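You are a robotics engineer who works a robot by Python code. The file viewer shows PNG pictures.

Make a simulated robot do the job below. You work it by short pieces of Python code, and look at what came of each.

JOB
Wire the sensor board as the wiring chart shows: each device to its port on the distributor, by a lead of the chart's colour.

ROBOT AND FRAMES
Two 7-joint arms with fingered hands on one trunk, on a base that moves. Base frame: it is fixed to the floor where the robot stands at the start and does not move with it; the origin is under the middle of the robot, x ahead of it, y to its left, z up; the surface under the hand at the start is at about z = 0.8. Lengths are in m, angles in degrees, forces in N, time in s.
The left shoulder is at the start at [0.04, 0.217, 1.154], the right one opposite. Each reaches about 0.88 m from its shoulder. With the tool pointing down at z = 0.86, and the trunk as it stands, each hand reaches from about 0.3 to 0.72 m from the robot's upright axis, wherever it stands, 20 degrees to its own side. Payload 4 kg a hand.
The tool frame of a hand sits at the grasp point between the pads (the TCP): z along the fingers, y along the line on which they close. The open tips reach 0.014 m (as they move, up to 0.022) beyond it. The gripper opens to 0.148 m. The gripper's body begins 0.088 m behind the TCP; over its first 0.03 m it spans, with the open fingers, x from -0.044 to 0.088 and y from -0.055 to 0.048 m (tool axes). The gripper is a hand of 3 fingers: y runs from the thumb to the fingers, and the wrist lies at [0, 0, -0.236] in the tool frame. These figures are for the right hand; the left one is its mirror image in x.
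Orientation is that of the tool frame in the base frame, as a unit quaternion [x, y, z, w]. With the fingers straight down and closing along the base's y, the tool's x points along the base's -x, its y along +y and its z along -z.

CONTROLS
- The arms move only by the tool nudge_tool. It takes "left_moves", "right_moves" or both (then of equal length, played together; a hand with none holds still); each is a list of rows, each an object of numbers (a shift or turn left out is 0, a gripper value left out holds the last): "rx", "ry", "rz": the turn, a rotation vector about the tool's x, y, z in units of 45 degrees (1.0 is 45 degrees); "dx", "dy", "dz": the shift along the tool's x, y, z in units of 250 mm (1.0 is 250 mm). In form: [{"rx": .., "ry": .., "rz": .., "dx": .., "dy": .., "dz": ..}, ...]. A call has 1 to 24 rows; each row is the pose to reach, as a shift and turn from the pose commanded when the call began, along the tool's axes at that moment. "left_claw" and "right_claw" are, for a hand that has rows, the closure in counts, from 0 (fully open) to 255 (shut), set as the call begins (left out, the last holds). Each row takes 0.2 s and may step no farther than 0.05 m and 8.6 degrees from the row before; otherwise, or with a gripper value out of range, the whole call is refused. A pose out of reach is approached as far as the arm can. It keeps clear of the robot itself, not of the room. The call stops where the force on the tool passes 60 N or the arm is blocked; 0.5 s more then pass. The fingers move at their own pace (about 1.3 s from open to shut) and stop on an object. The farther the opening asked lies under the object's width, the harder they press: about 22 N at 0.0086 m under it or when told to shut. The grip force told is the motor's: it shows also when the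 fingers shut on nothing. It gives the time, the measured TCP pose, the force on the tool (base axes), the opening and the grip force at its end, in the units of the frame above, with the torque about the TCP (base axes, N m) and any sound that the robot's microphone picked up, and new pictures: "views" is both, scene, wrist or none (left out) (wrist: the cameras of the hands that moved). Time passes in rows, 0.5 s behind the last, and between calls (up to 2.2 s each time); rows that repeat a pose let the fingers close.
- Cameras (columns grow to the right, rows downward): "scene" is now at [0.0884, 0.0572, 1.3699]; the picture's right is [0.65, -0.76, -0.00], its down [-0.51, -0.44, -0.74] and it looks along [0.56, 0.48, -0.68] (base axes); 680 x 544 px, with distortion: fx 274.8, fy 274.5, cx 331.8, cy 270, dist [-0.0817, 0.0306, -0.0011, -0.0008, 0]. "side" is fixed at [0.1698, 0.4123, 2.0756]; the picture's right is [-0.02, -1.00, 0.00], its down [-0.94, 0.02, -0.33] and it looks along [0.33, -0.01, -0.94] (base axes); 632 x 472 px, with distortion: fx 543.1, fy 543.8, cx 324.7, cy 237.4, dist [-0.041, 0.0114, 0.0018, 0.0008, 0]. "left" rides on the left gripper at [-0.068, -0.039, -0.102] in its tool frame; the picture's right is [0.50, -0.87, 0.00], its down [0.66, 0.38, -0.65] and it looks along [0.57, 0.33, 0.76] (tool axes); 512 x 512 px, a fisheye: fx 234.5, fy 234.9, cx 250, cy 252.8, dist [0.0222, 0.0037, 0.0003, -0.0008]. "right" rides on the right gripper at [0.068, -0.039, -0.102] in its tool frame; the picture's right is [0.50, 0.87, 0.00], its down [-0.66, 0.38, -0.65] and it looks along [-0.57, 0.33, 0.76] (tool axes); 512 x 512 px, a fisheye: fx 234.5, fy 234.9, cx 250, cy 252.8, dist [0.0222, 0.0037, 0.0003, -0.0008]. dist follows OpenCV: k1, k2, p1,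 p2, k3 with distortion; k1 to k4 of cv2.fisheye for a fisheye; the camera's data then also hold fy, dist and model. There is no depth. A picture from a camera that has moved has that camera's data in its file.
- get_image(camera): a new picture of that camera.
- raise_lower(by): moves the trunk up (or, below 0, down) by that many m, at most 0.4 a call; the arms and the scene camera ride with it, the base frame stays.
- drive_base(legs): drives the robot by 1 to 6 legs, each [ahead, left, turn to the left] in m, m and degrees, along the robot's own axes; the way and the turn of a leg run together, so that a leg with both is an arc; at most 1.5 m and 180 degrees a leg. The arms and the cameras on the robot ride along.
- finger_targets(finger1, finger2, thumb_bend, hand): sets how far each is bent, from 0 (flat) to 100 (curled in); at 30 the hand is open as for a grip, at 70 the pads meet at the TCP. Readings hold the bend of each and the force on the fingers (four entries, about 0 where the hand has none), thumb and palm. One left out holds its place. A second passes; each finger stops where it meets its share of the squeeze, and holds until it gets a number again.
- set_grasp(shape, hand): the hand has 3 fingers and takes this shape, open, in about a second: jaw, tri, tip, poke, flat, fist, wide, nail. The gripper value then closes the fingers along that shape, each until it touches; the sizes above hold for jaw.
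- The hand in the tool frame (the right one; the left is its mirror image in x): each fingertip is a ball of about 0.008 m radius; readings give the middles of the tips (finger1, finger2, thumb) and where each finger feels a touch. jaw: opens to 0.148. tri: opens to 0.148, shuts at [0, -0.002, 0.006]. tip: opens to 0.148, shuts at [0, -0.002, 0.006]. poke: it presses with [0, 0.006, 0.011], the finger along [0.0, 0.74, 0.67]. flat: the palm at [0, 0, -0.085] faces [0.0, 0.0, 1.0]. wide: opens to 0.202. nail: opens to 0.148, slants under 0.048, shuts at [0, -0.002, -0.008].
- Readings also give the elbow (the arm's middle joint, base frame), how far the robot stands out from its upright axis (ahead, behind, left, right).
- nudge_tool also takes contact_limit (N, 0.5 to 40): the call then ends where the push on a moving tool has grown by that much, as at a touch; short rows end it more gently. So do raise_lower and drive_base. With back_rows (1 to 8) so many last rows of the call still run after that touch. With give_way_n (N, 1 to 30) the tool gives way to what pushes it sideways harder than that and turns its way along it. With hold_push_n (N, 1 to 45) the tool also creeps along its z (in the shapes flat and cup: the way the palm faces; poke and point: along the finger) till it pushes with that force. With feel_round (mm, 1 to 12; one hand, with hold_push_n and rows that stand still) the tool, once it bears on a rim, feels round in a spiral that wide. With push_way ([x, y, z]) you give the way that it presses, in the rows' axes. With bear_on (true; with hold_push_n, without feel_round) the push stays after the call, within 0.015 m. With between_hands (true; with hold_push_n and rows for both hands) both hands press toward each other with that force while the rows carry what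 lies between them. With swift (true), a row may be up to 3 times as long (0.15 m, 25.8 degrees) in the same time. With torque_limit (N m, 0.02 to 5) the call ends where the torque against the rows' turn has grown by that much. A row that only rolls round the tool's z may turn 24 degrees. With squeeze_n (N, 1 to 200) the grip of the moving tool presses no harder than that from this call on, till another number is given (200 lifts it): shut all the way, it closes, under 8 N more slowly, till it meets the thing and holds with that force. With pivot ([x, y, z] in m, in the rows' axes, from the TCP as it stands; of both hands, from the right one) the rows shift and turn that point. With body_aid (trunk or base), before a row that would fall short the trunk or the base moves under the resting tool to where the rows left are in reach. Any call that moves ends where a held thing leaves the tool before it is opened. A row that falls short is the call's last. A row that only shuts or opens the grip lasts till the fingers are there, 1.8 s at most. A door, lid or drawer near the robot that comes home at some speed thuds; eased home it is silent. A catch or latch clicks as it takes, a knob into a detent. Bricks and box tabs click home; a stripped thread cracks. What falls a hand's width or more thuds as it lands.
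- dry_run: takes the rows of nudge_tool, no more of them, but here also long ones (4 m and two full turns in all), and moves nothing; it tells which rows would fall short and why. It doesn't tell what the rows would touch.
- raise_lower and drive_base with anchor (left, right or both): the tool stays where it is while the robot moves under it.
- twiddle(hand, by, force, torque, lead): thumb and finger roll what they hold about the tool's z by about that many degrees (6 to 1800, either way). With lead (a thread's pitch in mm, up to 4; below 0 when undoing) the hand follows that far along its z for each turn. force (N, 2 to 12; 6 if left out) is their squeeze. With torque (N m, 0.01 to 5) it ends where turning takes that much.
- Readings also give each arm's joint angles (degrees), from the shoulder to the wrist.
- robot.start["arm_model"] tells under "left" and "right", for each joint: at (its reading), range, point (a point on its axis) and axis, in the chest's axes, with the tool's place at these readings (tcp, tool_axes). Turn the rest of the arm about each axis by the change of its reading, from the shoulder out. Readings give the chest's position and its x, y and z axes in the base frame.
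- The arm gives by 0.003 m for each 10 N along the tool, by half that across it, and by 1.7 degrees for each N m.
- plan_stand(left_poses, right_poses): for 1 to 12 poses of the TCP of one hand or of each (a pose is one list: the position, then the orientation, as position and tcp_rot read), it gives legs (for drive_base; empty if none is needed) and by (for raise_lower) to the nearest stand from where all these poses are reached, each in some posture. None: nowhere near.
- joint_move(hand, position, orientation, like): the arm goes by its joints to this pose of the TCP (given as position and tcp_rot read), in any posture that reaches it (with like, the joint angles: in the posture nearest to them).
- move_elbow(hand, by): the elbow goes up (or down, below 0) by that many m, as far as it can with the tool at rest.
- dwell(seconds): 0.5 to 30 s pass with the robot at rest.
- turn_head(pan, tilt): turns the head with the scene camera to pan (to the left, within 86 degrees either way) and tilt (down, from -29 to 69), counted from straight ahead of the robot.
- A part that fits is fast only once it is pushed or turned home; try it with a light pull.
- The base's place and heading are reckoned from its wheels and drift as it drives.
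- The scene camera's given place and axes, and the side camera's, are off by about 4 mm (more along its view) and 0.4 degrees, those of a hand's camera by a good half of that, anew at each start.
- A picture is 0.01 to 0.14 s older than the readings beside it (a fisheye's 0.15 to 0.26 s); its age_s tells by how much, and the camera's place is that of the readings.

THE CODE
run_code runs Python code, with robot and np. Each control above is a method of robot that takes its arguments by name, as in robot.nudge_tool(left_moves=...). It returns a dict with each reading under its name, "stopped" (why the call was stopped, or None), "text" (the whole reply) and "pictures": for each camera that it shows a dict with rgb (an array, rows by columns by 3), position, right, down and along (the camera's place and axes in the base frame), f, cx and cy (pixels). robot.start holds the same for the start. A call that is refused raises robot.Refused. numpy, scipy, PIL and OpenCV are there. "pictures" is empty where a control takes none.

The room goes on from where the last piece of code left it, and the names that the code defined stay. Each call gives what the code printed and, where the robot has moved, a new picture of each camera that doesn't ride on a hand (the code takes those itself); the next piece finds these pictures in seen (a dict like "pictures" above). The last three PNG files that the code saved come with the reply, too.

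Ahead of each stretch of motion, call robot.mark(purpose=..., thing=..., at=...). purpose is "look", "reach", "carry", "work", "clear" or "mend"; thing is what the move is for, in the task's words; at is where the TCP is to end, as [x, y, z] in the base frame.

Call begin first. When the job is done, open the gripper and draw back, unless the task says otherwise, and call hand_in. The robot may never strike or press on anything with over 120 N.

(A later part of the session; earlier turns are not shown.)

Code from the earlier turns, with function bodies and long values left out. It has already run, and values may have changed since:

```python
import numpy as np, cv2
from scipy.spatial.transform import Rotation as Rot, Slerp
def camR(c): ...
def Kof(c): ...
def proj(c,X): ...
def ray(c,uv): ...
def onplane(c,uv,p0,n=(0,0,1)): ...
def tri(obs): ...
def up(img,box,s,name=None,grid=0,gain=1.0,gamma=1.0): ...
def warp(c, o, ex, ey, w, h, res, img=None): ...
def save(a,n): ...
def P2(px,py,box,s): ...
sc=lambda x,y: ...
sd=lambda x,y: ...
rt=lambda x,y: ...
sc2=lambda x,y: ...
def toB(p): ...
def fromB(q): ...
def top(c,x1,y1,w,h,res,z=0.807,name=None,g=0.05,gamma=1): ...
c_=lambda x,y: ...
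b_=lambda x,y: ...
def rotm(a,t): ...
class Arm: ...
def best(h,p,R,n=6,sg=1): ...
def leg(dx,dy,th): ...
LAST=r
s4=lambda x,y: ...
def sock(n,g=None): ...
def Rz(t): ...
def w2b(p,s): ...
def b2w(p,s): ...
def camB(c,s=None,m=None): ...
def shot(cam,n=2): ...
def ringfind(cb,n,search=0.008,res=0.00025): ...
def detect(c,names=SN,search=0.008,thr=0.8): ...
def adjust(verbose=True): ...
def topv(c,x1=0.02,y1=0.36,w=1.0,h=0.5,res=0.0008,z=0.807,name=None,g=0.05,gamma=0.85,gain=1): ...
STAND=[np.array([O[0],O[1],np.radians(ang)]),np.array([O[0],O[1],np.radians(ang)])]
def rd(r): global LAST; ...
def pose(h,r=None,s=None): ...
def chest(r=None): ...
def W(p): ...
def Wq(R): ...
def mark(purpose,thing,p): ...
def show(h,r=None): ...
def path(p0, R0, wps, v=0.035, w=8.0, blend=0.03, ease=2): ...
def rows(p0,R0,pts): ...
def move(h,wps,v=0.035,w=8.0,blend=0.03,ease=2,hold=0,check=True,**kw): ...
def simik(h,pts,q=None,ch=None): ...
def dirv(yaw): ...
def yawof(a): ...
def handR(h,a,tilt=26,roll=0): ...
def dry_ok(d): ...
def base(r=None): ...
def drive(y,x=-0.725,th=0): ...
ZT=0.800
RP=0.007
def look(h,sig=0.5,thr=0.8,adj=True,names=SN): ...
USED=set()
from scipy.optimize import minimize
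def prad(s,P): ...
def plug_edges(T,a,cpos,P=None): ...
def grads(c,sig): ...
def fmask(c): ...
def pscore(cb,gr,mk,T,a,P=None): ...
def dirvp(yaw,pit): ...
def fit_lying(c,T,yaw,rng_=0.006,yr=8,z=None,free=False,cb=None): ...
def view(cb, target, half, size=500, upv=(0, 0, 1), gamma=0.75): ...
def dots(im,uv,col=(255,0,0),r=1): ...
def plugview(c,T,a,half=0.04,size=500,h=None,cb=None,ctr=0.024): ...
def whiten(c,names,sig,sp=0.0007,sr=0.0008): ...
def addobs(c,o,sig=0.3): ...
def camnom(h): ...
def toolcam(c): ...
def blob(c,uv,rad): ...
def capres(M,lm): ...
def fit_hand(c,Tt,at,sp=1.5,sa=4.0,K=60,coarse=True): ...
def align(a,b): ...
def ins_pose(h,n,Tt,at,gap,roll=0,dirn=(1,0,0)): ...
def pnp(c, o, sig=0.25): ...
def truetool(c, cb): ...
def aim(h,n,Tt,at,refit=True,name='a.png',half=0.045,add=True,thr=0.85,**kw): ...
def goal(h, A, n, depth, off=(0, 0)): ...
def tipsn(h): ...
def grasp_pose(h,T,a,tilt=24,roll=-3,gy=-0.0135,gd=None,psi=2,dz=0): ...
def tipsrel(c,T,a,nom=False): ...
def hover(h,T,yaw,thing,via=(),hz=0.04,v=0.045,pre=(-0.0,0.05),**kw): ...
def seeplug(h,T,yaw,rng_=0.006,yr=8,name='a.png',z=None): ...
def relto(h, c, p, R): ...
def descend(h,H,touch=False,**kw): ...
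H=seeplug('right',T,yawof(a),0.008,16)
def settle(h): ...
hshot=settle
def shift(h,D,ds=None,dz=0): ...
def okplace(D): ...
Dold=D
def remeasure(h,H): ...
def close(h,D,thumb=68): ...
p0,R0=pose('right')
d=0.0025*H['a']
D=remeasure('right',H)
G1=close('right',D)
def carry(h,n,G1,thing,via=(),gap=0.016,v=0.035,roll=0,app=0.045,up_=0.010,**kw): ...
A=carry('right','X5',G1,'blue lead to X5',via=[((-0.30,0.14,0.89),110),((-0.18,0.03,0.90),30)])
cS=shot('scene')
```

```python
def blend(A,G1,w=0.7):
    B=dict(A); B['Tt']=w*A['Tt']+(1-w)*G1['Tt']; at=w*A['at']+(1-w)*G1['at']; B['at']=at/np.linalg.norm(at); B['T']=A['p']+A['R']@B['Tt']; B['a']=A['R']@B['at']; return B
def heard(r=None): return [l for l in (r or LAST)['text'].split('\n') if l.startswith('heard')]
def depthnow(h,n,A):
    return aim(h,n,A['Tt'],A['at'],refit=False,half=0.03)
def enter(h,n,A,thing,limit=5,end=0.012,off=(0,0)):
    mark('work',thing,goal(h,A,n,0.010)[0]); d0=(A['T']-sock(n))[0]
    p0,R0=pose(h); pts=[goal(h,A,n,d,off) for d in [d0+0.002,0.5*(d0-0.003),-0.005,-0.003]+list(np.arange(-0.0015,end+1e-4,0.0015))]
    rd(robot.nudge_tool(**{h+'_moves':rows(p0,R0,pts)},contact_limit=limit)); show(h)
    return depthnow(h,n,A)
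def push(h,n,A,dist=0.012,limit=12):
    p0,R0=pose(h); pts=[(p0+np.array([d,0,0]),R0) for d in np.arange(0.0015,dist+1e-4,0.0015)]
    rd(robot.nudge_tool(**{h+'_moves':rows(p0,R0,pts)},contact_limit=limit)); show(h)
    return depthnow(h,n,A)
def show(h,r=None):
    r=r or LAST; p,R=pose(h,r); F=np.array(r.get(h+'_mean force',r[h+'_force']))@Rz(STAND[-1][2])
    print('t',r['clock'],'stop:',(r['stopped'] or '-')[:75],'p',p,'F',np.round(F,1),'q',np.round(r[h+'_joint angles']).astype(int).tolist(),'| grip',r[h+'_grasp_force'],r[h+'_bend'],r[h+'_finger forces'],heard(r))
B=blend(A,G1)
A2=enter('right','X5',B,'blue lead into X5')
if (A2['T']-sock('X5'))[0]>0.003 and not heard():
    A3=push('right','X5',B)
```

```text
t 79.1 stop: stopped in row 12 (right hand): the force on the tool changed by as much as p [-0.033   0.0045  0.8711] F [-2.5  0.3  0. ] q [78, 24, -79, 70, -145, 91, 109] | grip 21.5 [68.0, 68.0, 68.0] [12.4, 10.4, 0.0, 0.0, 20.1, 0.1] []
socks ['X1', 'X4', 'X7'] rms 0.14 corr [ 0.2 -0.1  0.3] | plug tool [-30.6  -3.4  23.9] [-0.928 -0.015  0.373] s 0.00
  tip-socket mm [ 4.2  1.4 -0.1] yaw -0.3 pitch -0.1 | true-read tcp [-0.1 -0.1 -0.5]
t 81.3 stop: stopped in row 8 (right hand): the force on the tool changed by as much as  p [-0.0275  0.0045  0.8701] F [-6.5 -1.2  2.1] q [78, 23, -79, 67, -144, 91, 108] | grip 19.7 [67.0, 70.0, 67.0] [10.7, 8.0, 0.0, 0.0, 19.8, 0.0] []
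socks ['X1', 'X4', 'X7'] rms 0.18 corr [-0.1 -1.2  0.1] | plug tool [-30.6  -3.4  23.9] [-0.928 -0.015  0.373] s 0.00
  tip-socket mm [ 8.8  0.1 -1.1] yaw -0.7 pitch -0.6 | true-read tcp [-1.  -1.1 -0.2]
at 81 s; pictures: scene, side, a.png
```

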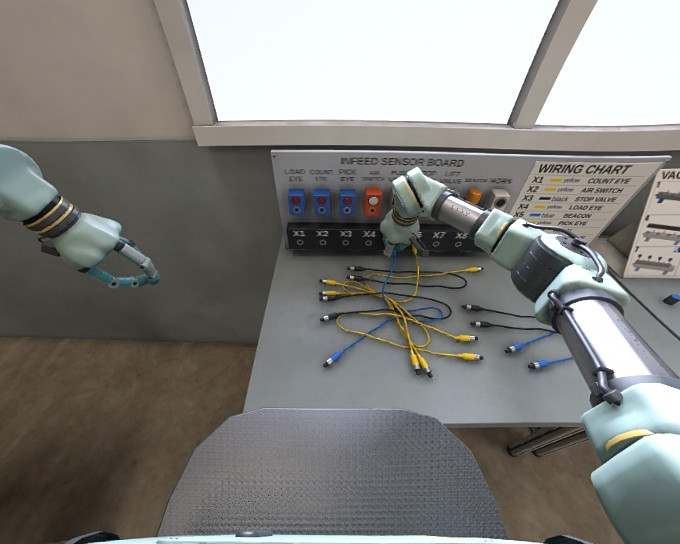

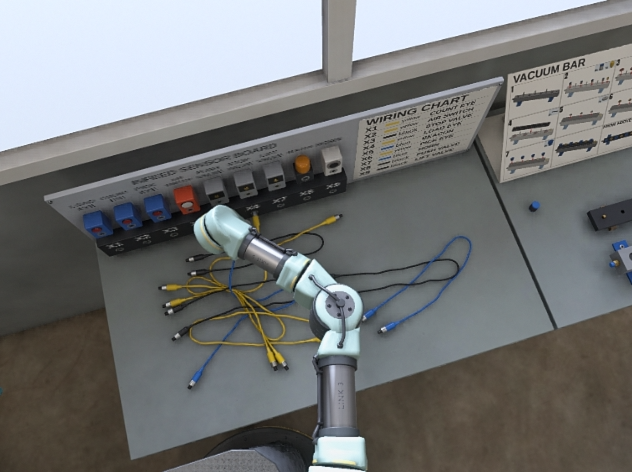

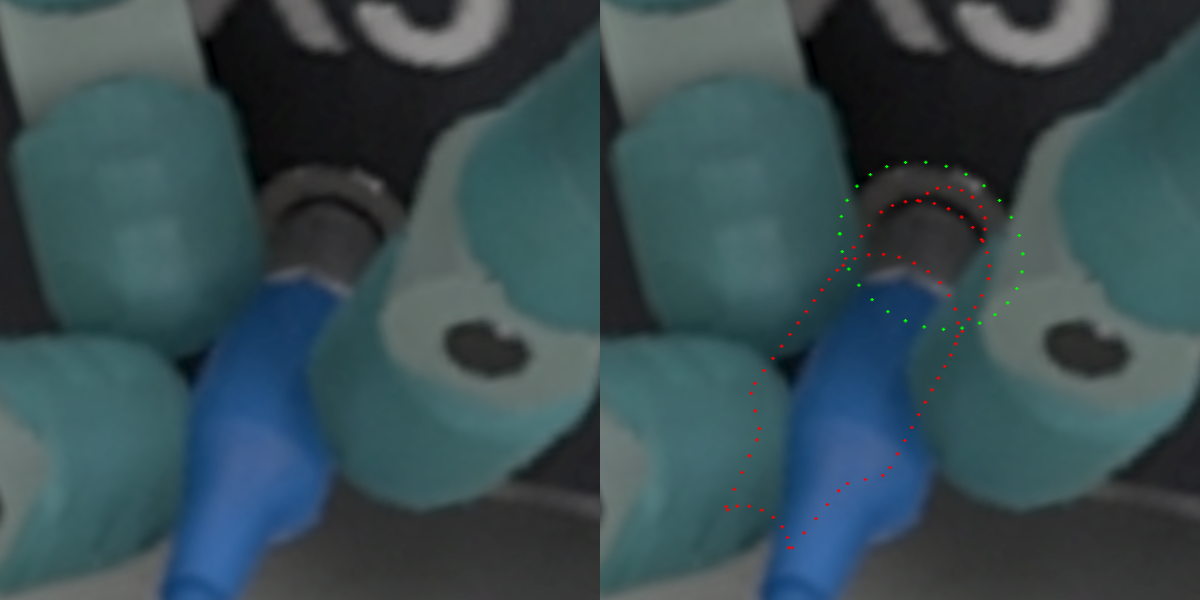

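```python
def fit_sock(c,n,cb=None,d0=0.007,K=60):
    # plug with its nose in the socket: depth, yaw, pitch, small side play
    if cb is None: cb=pnp(c,{k:f for k,f in detect(c,search=0.005,thr=0.85).items() if k not in USED and k!=n})[0]
    mk=fmask(c); g=grads(c,0.9); g2=grads(c,1.5)
    def Ta(x):
        a=dirvp(x[1]*2,x[2]*2); return sock(n)+np.array([0,x[3],x[4]])*0.001+a*x[0]*0.001,a
    ob=lambda x,g:-K*pscore(cb,g,mk,*Ta(x))+0.5*((x[3:]/0.5)**2).sum()+0.5*((2*x[1:3]/6)**2).sum()
    X=np.array([[d,y,p,0,0] for d in [2,4,6,8,10] for y in np.arange(-4,4.1,1) for p in np.arange(-5,5.1,1)],float); X=X[np.argsort([ob(x,g2) for x in X])[:4]]
    res=[minimize(ob,x0,args=(g,),method='Nelder-Mead',options=dict(initial_simplex=np.vstack([x0,x0+0.6*np.eye(5)]),xatol=0.03,fatol=3e-3,maxfev=400)) for x0 in X]
    res.sort(key=lambda o:o.fun); print('in socket: depth,yaw,pitch,dy,dz',[(np.round(o.x*[1,2,2,1,1],1).tolist(),round(o.fun,1)) for o in res[:3]])
    T,a=Ta(res[0].x); return T,a,cb
def sockview(c,n,T,a,cb,size=500):
    im,pp=view(cb,T-0.028*a,0.034,size,gamma=0.6); im0=im.copy(); X,_,w=plug_edges(T,a,cb['position']); dots(im,pp(X[w>0]))
    an=np.linspace(0,6.28,30); dots(im,pp(sock(n)+0.01*np.c_[0*an,np.cos(an),np.sin(an)]),(0,255,0)); return np.hstack([im0,im])
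ims=[]
for a_ in [A2,A3]:
    T,a,cb=fit_sock(a_['c'],'X5',a_['cb']); ims.append(sockview(a_['c'],'X5',T,a,cb)); print(tipsrel(a_['c'],T,a),a_['c']['r']['right_fingertips'],a_['c']['r'].get('right_touch'))
save(np.vstack(ims),'a.png')
```

```text
in socket: depth,yaw,pitch,dy,dz [([5.4, -3.1, 2.7, 0.4, 0.0], np.float64(-102.5)), ([5.4, -3.1, 2.7, 0.4, 0.0], np.float64(-102.5)), ([5.7, -3.4, 2.9, 0.3, -0.1], np.float64(-102.5))]
[[42.7, 11.7, 3.3], [28.9, 10.5, 8.7], [34.4, -13.1, 5.6]] [[0.0067, 0.0098, 0.0076], [-0.008, 0.0078, 0.007], [-0.0005, -0.0154, 0.0075]] [[0.0075, 0.0045, 0.0075], [-0.0085, 0.0047, 0.0138], [0.0004, -0.0106, 0.0084]]
in socket: depth,yaw,pitch,dy,dz [([9.7, 2.3, 10.1, -0.5, 0.0], np.float64(-111.8)), ([9.6, 2.3, 10.1, -0.5, 0.0], np.float64(-111.8)), ([9.6, 2.3, 10.1, -0.5, 0.0], np.float64(-111.8))]
[[43.8, 12.0, 6.6], [28.4, 12.1, 12.1], [33.8, -11.5, 7.9]] [[0.0102, 0.006, 0.0073], [-0.006, 0.0065, 0.0049], [-0.0006, -0.0172, 0.0083]] [[0.0097, 0.002, 0.0082], [-0.0057, 0.0017, 0.0137], [0.0006, -0.0131, 0.0099]]
at 81 s; pictures: a.png
```

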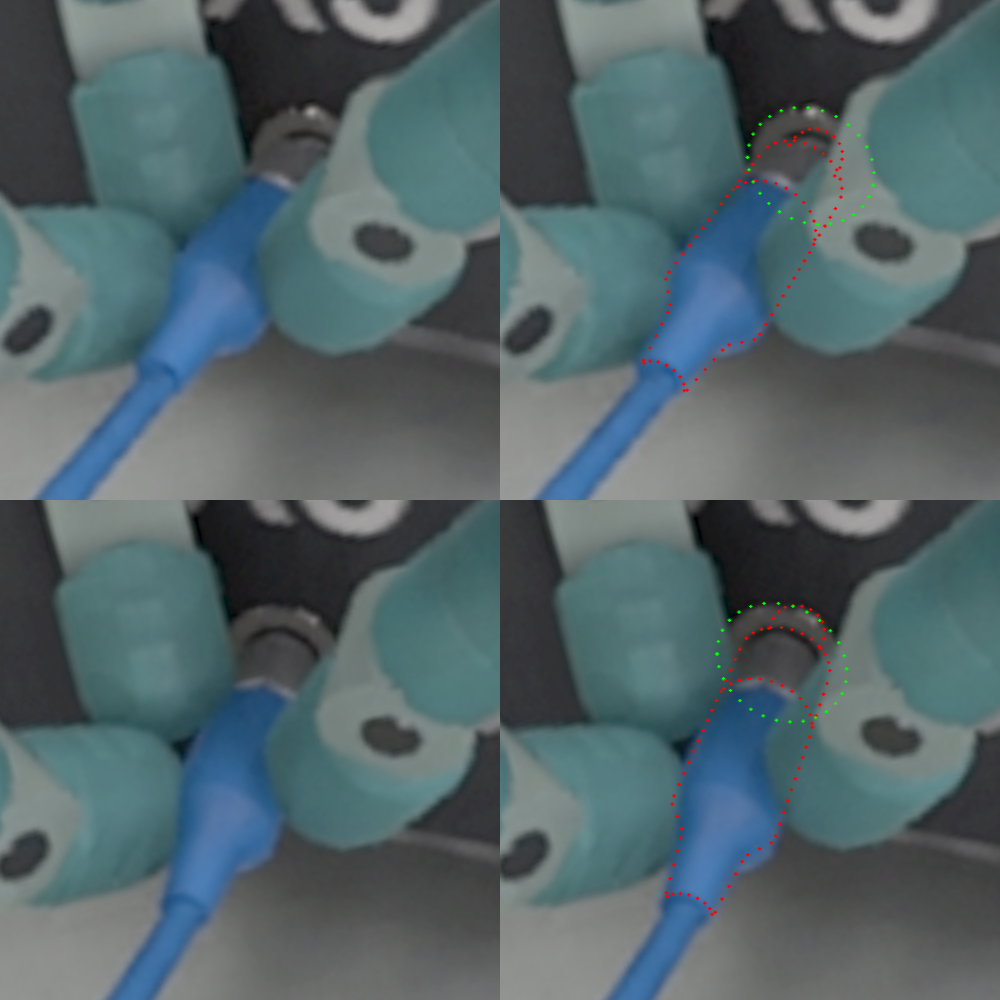

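```python
p0,R0=pose('right'); pts=[(p0+np.array(d)/1000,R0) for d in [(-0.5,0,1.5),(-0.5,0,3),(0.5,0,3.5),(2,0,3.5),(3.5,0,3.5),(5,0,3.5),(6.5,0,3.5),(8,0,3.5),(9.5,0,3.5)]]
rd(robot.nudge_tool(right_moves=rows(p0,R0,pts),contact_limit=14)); show('right'); print(LAST['right_fingertips'],LAST.get('right_touch'))
A4=aim('right','X5',B['Tt'],B['at'],refit=False,name=None)
T,a,cb=fit_sock(A4['c'],'X5',A4['cb']); save(sockview(A4['c'],'X5',T,a,cb),'a.png'); print(tipsrel(A4['c'],T,a))
```

```text
t 83.7 stop: - p [-0.0231  0.0036  0.8743] F [-17.   -2.1   0.1] q [79, 22, -78, 64, -144, 90, 106] | grip 21.3 [67.0, 70.0, 68.0] [9.6, 18.3, 0.0, 0.0, 15.2, 0.0] ['heard: snap']
[[0.0097, 0.0085, 0.0078], [-0.0046, 0.0085, 0.0061], [0.0001, -0.0142, 0.0068]] [[0.008, 0.0053, 0.0078], [-0.004, 0.0039, 0.0138], [0.0015, -0.0095, 0.0092]]
socks ['X1', 'X7'] rms 0.07 corr [-0.7 -0.4 -0.5] | plug tool [-30.6  -3.4  23.9] [-0.928 -0.015  0.373] s 0.00
  tip-socket mm [14.2  0.3  2. ] yaw 0.0 pitch -0.4 | true-read tcp [-0.  -0.5 -1.4]
in socket: depth,yaw,pitch,dy,dz [([11.0, 1.2, 4.2, -0.2, -0.3], np.float64(-101.4)), ([11.0, 1.2, 4.1, -0.3, -0.3], np.float64(-101.3)), ([11.0, 1.7, 3.6, -0.1, -0.3], np.float64(-101.3))]
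[[39.6, 13.3, 4.6], [26.5, 13.2, 10.5], [30.9, -9.4, 8.4]]
at 84 s; pictures: scene, side, a.png
```

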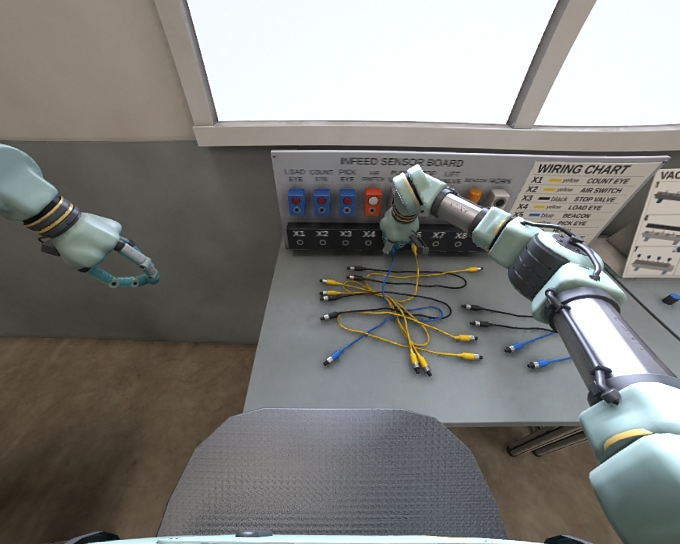

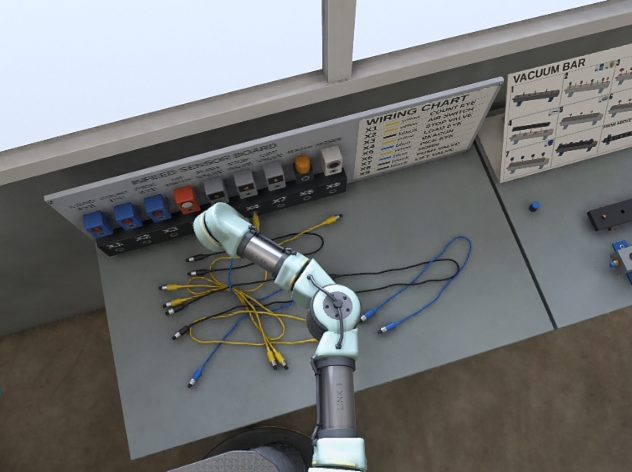

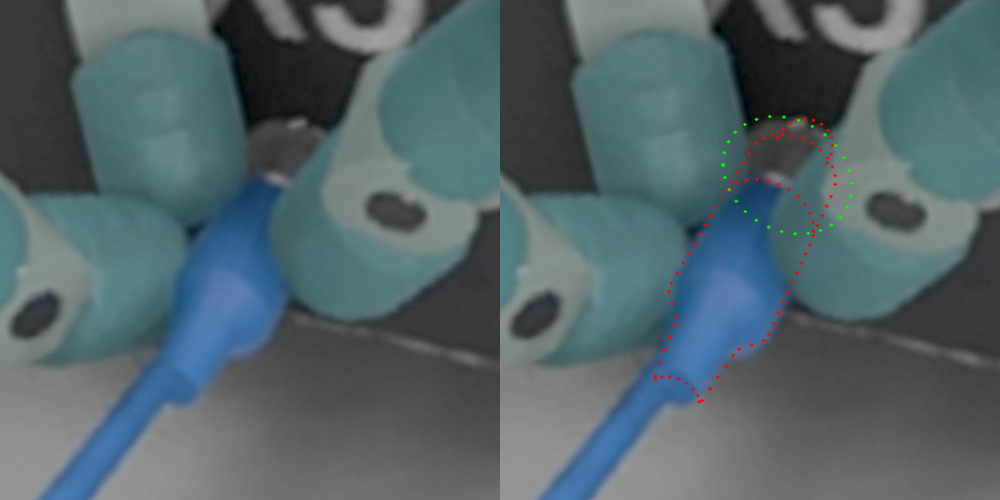

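```python
def tug(h,n,thing):
    p0,R0=pose(h); Fx=-(np.array(LAST[h+'_force'])@Rz(STAND[-1][2]))[0]; back=0.0025+0.00048*max(Fx,0); y=R0[:,1]
    mark('work',thing,p0)
    rd(robot.nudge_tool(**{h+'_moves':rows(p0,R0,[(p0+np.array([-back*f,0,0])+y*0.004*g,R0) for f,g in [(0.35,0),(0.7,0.4),(1,1)]])})); show(h)
def release(h,n,thing,upz=0.05):
    p0,R0=pose(h); mark('clear',thing,p0+[-0.04,0,upz])
    rd(robot.finger_targets(finger1=70,finger2=70,thumb_bend=55,hand=h)); show(h); print(LAST[h+'_fingertips'])
    p0,R0=pose(h); y=R0[:,1]
    pts=[(p0+y*0.005+[-0.001,0,0.001],R0),(p0+y*0.007+[-0.003,0,0.008],R0),(p0+y*0.007+[-0.010,0,0.022],R0),(p0+y*0.007+[-0.025,0,0.8*upz],R0),(p0+y*0.007+[-0.036,0,0.96*upz],R0),(p0+y*0.007+[-0.04,0,upz],R0)]
    rd(robot.nudge_tool(**{h+'_moves':rows(p0,R0,pts)})); show(h); print(LAST[h+'_fingertips'])
    USED.add(n); c=hshot(h); o={k:f for k,f in detect(c,search=0.005,thr=0.85).items() if k not in USED}; cb=pnp(c,o)[0]
    T,a,cb=fit_sock(c,n,cb); return sockview(c,n,T,a,cb,400)
tug('right','X5','blue lead in X5')
im=release('right','X5','blue lead in X5'); save(im,'a.png'); adjust()
cD=shot('side'); cS=shot('scene')
save(np.hstack([topv(cS,-0.0,0.28,0.45,0.42,0.0006),topv(cD,-0.0,0.28,0.45,0.42,0.0006)]),'b.png')
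```

```text
t 84.8 stop: - p [-0.0256  0.0075  0.875 ] F [ 1.4 -2.1  1.2] q [79, 23, -79, 68, -145, 91, 108] | grip 19.6 [69.0, 70.0, 68.0] [11.3, 11.9, 0.1, 0.1, 14.9, 0.0] []
t 86.1 stop: - p [-0.0267  0.0086  0.8744] F [0.5 0.3 0. ] q [79, 23, -79, 67, -144, 91, 108] | grip 0.2 [70.0, 69.0, 55.0] [0.0, 0.0, 0.0, 0.0, 0.0, 0.0] []
[[0.0082, 0.0041, 0.006], [-0.0084, 0.004, 0.0071], [0.0002, -0.0359, 0.0053]]
t 87.8 stop: - p [-0.0686  0.0154  0.9228] F [-0.6  0.6  0.4] q [83, 27, -80, 82, -145, 100, 113] | grip 0.1 [69.0, 69.0, 55.0] [0.1, 0.0, 0.0, 0.1, 0.0, 0.0] []
[[0.0082, 0.0041, 0.006], [-0.007, 0.0038, 0.0065], [0.0002, -0.0359, 0.0053]]
in socket: depth,yaw,pitch,dy,dz [([9.0, 0.6, 4.5, 0.3, 0.2], np.float64(-149.6)), ([4.4, 1.2, -3.1, -0.1, 0.2], np.float64(-147.5)), ([4.1, 1.5, -4.9, -0.0, 0.1], np.float64(-147.2))]
stands [[0.6499, 0.6437, 15.5179], [0.6493, 0.6441, 15.5595], [0.6501, 0.6469, 15.7051]] {'zX': np.float64(0.8603), 'zD': np.float64(0.9702), 'pitch': np.float64(0.0659)}
scene [ 2.8 -4.3  1.2] [0.1  0.3  0.14]; side [-0.9  0.3  1.7] [ 0.03  0.05 -0.05]; left [1.1 2.8 1.1] [ 0.36 -0.15 -0.23]; right [-1.2 -1.4  0.4] [-0.07 -0.43  0.02]; 
rms [0.2, 0.5, 1.4, 0.6, 1.0, 0.5, 0.8, 0.4, 0.4, 0.3, 0.8, 1.2, 1.5, 1.1]
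at 88 s; pictures: scene, side, a.png, b.png
```

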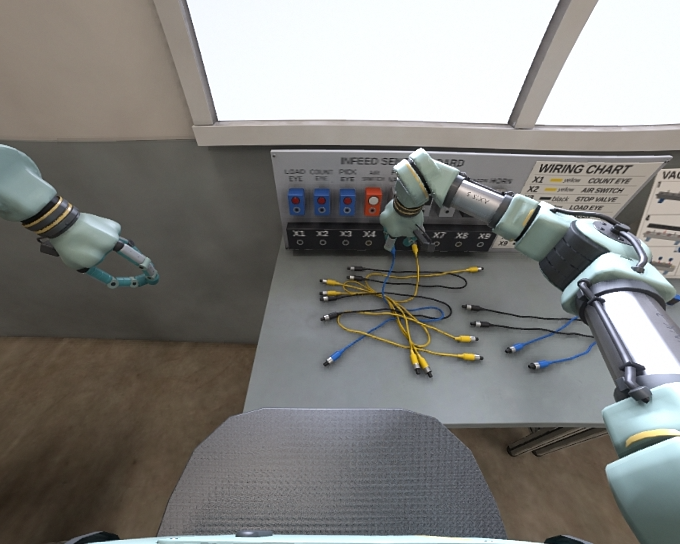

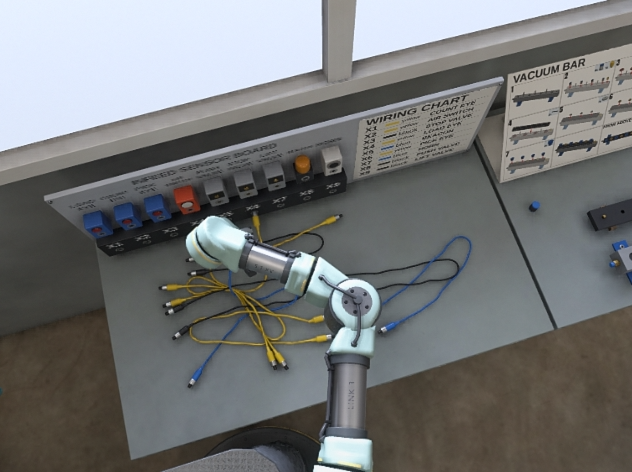

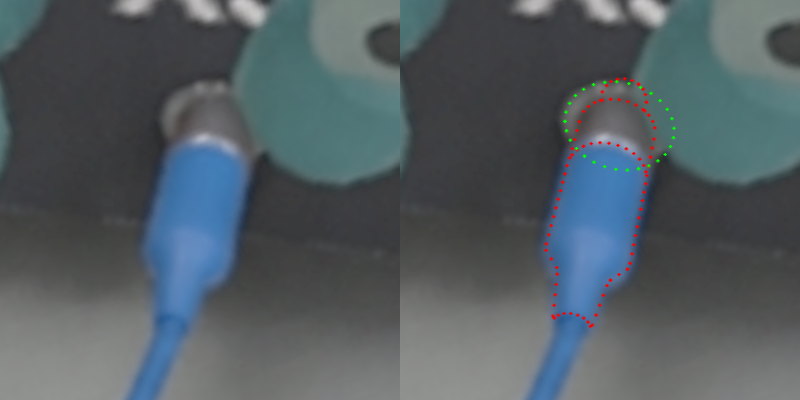

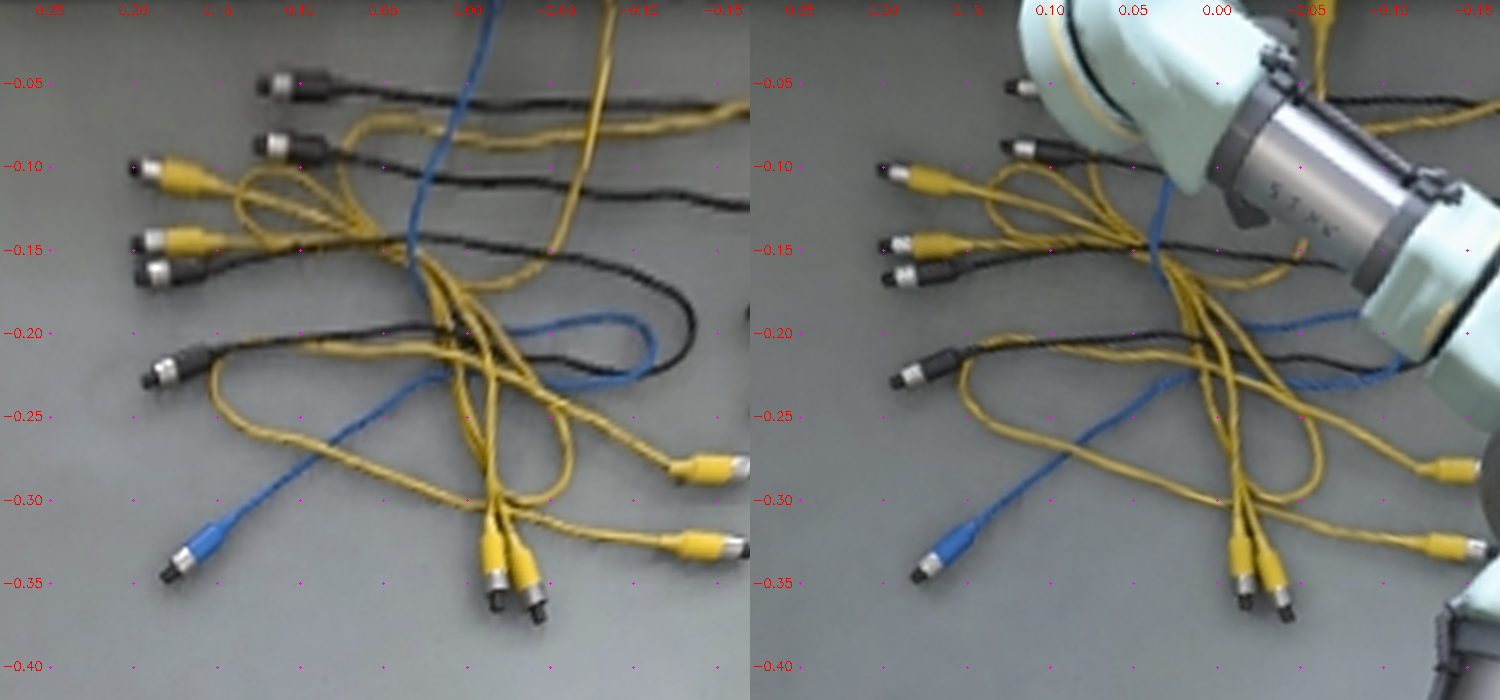

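```python
def hover(h,T,yaw,thing,via=(),hz=0.035,v=0.045,pre=(0,0,0.05),rng_=0.006,yr=8,**kw):
    pg,R=grasp_pose(h,T,dirv(yaw),**kw); ph=pg+[0,0,hz]; mark('reach',thing,pg)
    move(h,[(np.array(a,float),handR(h,dirv(y),24)) for a,y in via]+[(ph+pre,R),(ph,R)],v=v,blend=0.05,ease=3,hold=1); show(h)
    return seeplug(h,T,yaw,rng_,yr,**kw)
def footprint(im,pp,h,T,a,**kw):
    p,R=grasp_pose(h,T,a,**kw); an=np.linspace(0,6.283,40); sx=1 if h=='right' else -1
    for t,r_,col in [(t,0.008,(255,0,255)) for t in tipsn(h)]+[(np.array([0.0205*sx,0.012,-0.008]),0.008,(0,255,255))]:
        X=p+R@t; dots(im,pp(np.c_[X[0]+r_*np.cos(an),X[1]+r_*np.sin(an),0*an+0.805]),col)
def seeplug(h,T,yaw,rng_=0.006,yr=8,name='a.png',free=False,z=None,**kw):
    c=hshot(h); o={k:f for k,f in detect(c,search=0.005,thr=0.87).items() if k not in USED}; addobs(c,o,0.25)
    dz=0.5*(toolcam(c)[0][2]-pose(h)[0][2])
    T,a,s=fit_lying(c,T,yaw,rng_,yr,z=(ZT+RP if z is None else z)+dz,free=free); print('plug',T,'yaw %.1f pitch %.1f s %.2f'%(yawof(a),np.degrees(np.arcsin(a[2])),s),list(o))
    x1,y1=T[0]-0.035*a[0]+0.06,T[1]-0.035*a[1]+0.06; res=0.00024
    im=topv(c,x1,y1,0.1201,0.1201,res,g=0.02,z=0.805); footprint(im,lambda X:np.c_[(y1-X[:,1])/res,(x1-X[:,0])/res],h,T,a,**kw)
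    save(np.hstack([plugview(c,T,a,0.045,500),im[:500,:500]]),name)
    return dict(c=c,T=T,a=a)
H=hover('right',(-0.087,0.128),82,'black lead for STOP VALVE',pre=(-0.015,-0.005,0.06))
```

```text
t 91.0 stop: - p [-0.1091  0.0942  0.8544] F [0.3 0.1 0.8] q [77, 24, -80, 70, -112, 83, 28] | grip 0.0 [69.0, 69.0, 55.0] [0.1, 0.1, 0.0, 0.1, 0.0, 0.1] []
plug [-0.0853  0.1258  0.8061] yaw 82.0 pitch 0.0 s 2.60 []
at 91 s; pictures: scene, side, a.png
```

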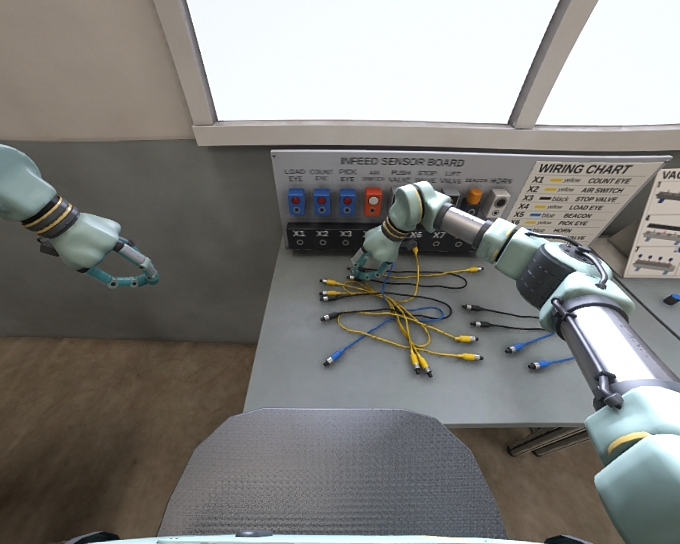

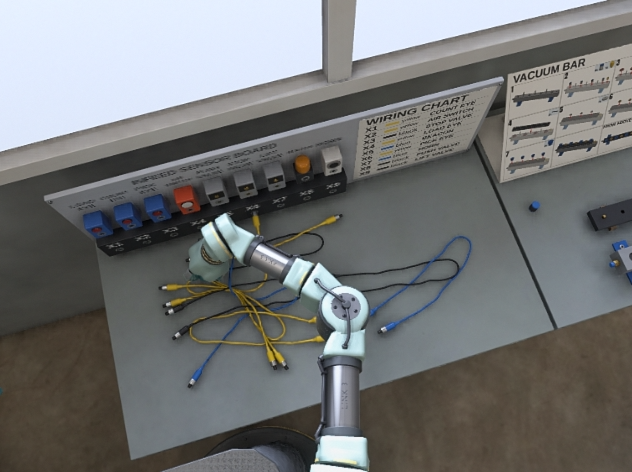

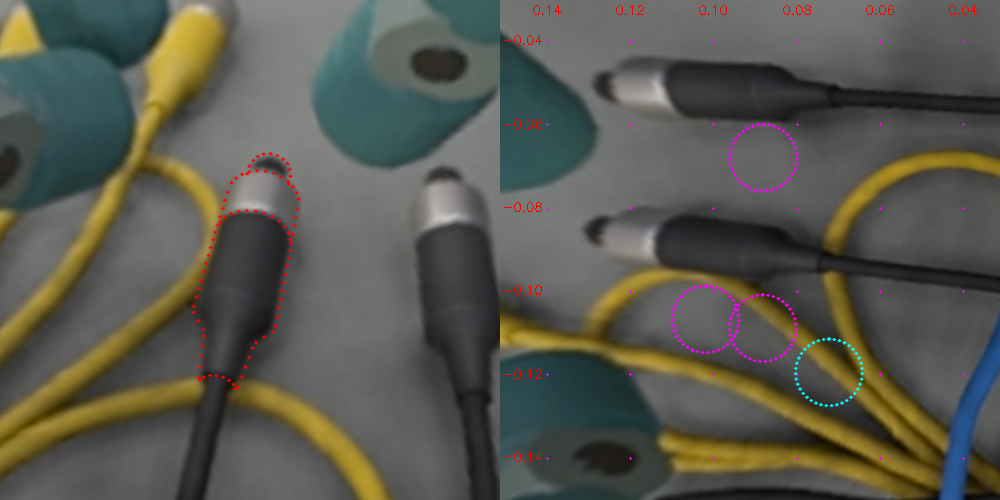

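```python
def descend(h,H,dz=-0.0005,**kw):
    pg,R=grasp_pose(h,H['T'],H['a'],**kw); pg,R=relto(h,H['c'],pg,R); p0,R0=pose(h); hz=p0[2]-pg[2]; rv=Rot.from_matrix(R0.T@R).as_rotvec()
    n=max(2,int(np.ceil(np.degrees(np.linalg.norm(rv))/7.5)))
    pts=[(pg+(p0-pg)*[1-f,1-f,0]+[0,0,hz+(0.018-hz)*f],R0@Rot.from_rotvec(f*rv).as_matrix()) for f in np.arange(1,n+1)/n]
    pts+=[(pg+[0,0,z],R) for z in [0.009,0.003,dz+0.0005,dz]]
    rd(robot.nudge_tool(**{h+'_moves':rows(p0,R0,pts)})); show(h)
    return remeasure(h,H)
def okplace(D):
    t=tipsrel(D['c'],D['T'],D['a'],True); h=D['c']['name']
    return 37.5<t[0][0]<44 and t[0][1]*t[2][1]<0 and min(abs(t[0][1]),abs(t[2][1]))>14 and t[0][2]<3.3 and D['c']['r'][h+'_finger forces'][0]<7 and D['c']['r'][h+'_finger forces'][4]<1
def grab(h,H,**kw):
    D=descend(h,H,**kw); save(D['im'],'a.png')
    if not okplace(D): print('NOT CLOSED'); return D,None
    G1=close(h,D); save(np.hstack([D['im'],G1['im']]),'a.png')
    if LAST[h+'_grasp_force']<15: print('WEAK GRIP'); return D,None
    return D,G1
D,G1=grab('right',H)
```

```text
t 92.3 stop: - p [-0.1018  0.0908  0.8189] F [-1.6 -0.2  4. ] q [74, 23, -80, 65, -112, 80, 26] | grip 0.7 [70.0, 69.0, 55.0] [0.0, 0.0, 0.1, 0.1, 0.1, 0.0] []
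plug [-0.0833  0.1289  0.8068] yaw 80.4 s 2.26, axial vs hover 3.4 tips s,l,u [[41.8, 16.0, 3.1], [27.9, 16.2, 9.3], [35.1, -24.3, 6.2]]
t 93.7 stop: - p [-0.0991  0.0908  0.8206] F [ 0.1 -1.5  4. ] q [74, 23, -80, 65, -112, 80, 26] | grip 17.4 [68.0, 69.0, 68.0] [12.4, 6.1, 0.0, 0.0, 16.3, 0.0] []
[[0.0059, 0.0087, 0.0071], [-0.0079, 0.0067, 0.0061], [0.0004, -0.0166, 0.0084]] 0.0098
held [-24.9  -4.2  26. ] [-0.911 -0.043  0.41 ] s 1.54 tips [[36.4, 11.4, 4.5], [24.1, 9.9, 11.1], [29.7, -13.7, 5.7]]
at 94 s; pictures: scene, side, a.png
```

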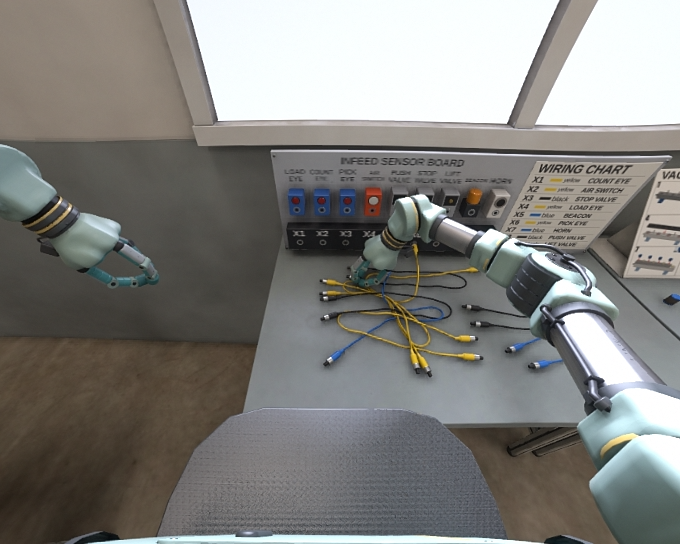

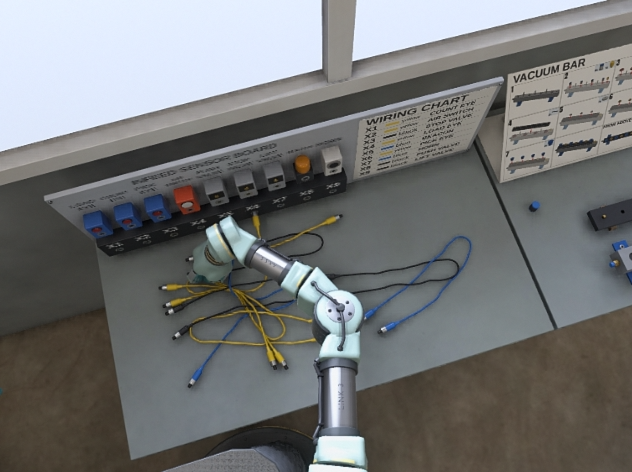

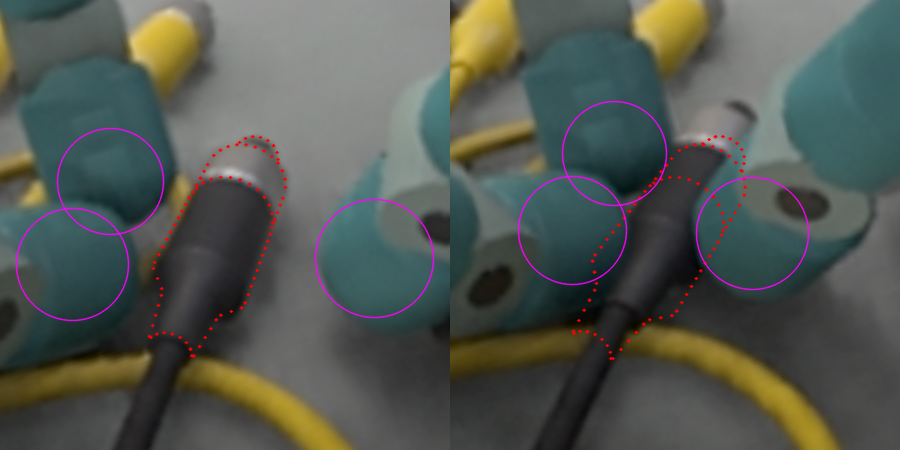

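```python
STD={'right':(np.array([-0.0300,-0.0030,0.0252]),np.array([-0.915,0,0.403])),'left':(np.array([0.0290,-0.0025,0.026]),np.array([0.912,-0.02,0.41]))}
for h in STD: STD[h]=(STD[h][0],STD[h][1]/np.linalg.norm(STD[h][1]))
def heldfit(h,G0=None,sp=1.5,sa=4,coarse=True):
    c=hshot(h); T0,a0=STD[h] if G0 is None else (G0['Tt'],G0['at']); Tt,at,s=fit_hand(c,T0,a0,sp=sp,sa=sa,K=50,coarse=coarse); p,R=toolcam(c); T=p+R@Tt; a=R@at
    print('held',np.round(Tt*1000,1),np.round(at,3),'s %.2f'%s,'nose',T,'yaw %.1f pitch %.1f'%(yawof(a),np.degrees(np.arcsin(a[2]))),'tips',tipsrel(c,T,a),LAST.get(h+'_touch'))
    return dict(c=c,T=T,a=a,Tt=Tt,at=at,im=plugview(c,T,a,0.035,450,h))
G1=heldfit('right')
cS=shot('scene'); save(np.hstack([G1['im'],plugview(cS,G1['T'],G1['a'],0.05,450)]),'a.png')
```

```text
held [-31.9  -5.   23.4] [-0.937 -0.011  0.35 ] s 1.86 nose [-0.0878  0.1291  0.812 ] yaw 79.3 pitch 3.7 tips [[41.2, 13.2, 2.0], [28.6, 11.4, 7.8], [35.3, -12.0, 2.8]] [[0.0051, 0.0034, 0.0092], [-0.0065, 0.0038, 0.0136], [0.0009, -0.0113, 0.0104]]
at 94 s; pictures: a.png
```

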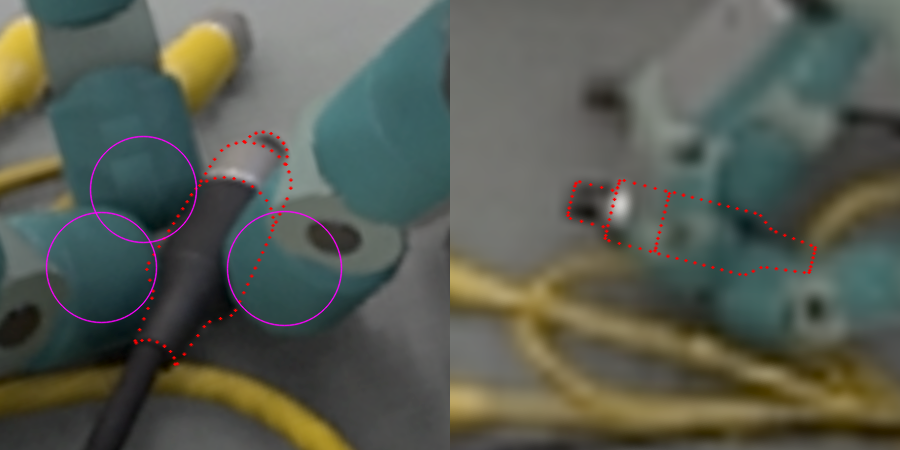

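```python
p,R=pose('right'); mark('carry','black lead to STOP VALVE',ins_pose('right','D6',G1['Tt'],G1['at'],0.016)[0])
move('right',[(p+[0,0,0.025],R),(p+[-0.015,-0.01,0.055],R)],v=0.025); show('right')
G2=heldfit('right',G1,sp=1.0,sa=3)
cS=shot('scene'); save(np.hstack([G2['im'],view(camB(G2['c']),G2['T']-0.05*G2['a'],0.12,450)[0],plugview(cS,G2['T'],G2['a'],0.05,450)]),'a.png')
```

```text
t 94.9 stop: stopped in row 4 (right hand): the held thing left the tool; the commanded  p [-0.1042  0.0911  0.8399] F [ 0.3 -0.4  0.1] q [76, 24, -80, 68, -112, 82, 27] | grip 0.0 [70.0, 70.0, 69.0] [0.0, 0.0, 0.1, 0.0, 0.0, 0.0] []
held [-32.7  -7.3  22.4] [-0.931 -0.102  0.352] s 1.44 nose [-0.0906  0.1283  0.8331] yaw 74.2 pitch 3.3 tips [[45.0, 6.4, 1.8], [30.4, 8.5, 5.5], [35.1, -7.8, 4.3]] None
at 95 s; pictures: scene, side, a.png
```

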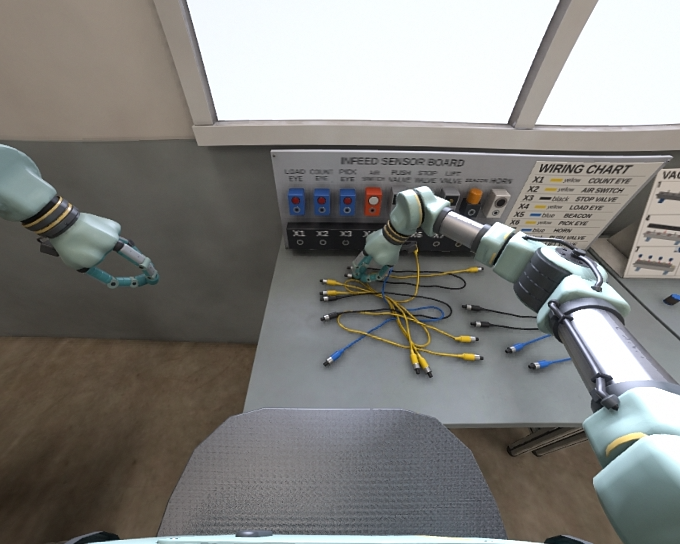

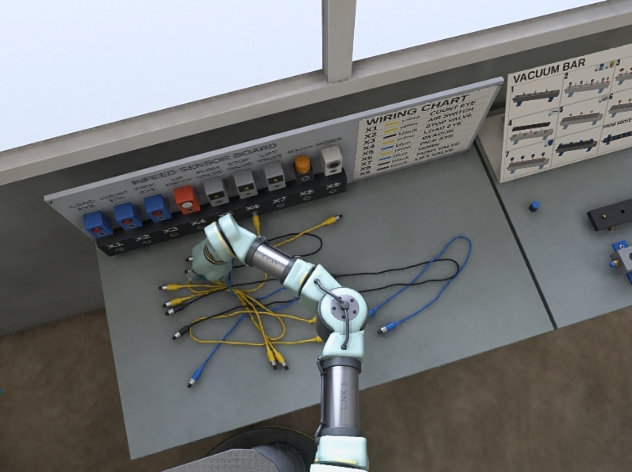

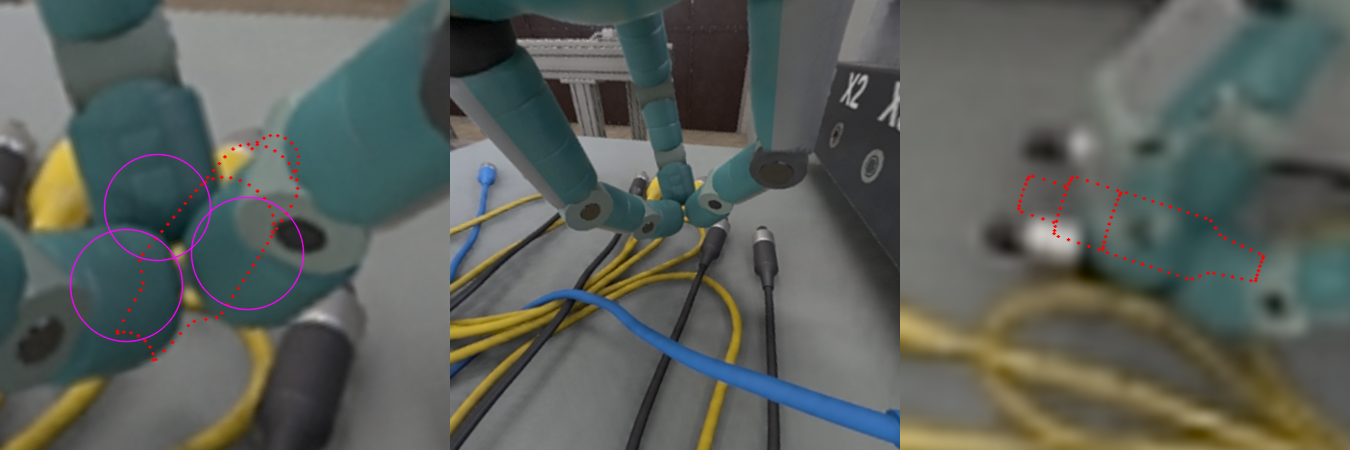

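```python
mark('mend','black lead for STOP VALVE',pose('right')[0])
rd(robot.finger_targets(finger1=70,finger2=70,thumb_bend=55,hand='right')); print(LAST['right_fingertips'],LAST['right_bend'])
H=seeplug('right',(-0.086,0.128),80,0.008,10)
topv(H['c'],-0.03,0.2,0.24,0.16,0.0002,g=0.01,z=0.803,name='b.png')
```

```text
[[0.008, 0.0036, 0.0051], [-0.0071, 0.0043, 0.0069], [-0.0002, -0.0348, 0.006]] [70.0, 70.0, 55.0]
plug [-0.0832  0.1263  0.8072] yaw 82.8 pitch 0.0 s 2.15 ['X4']
at 96 s; pictures: scene, side, a.png, b.png
```

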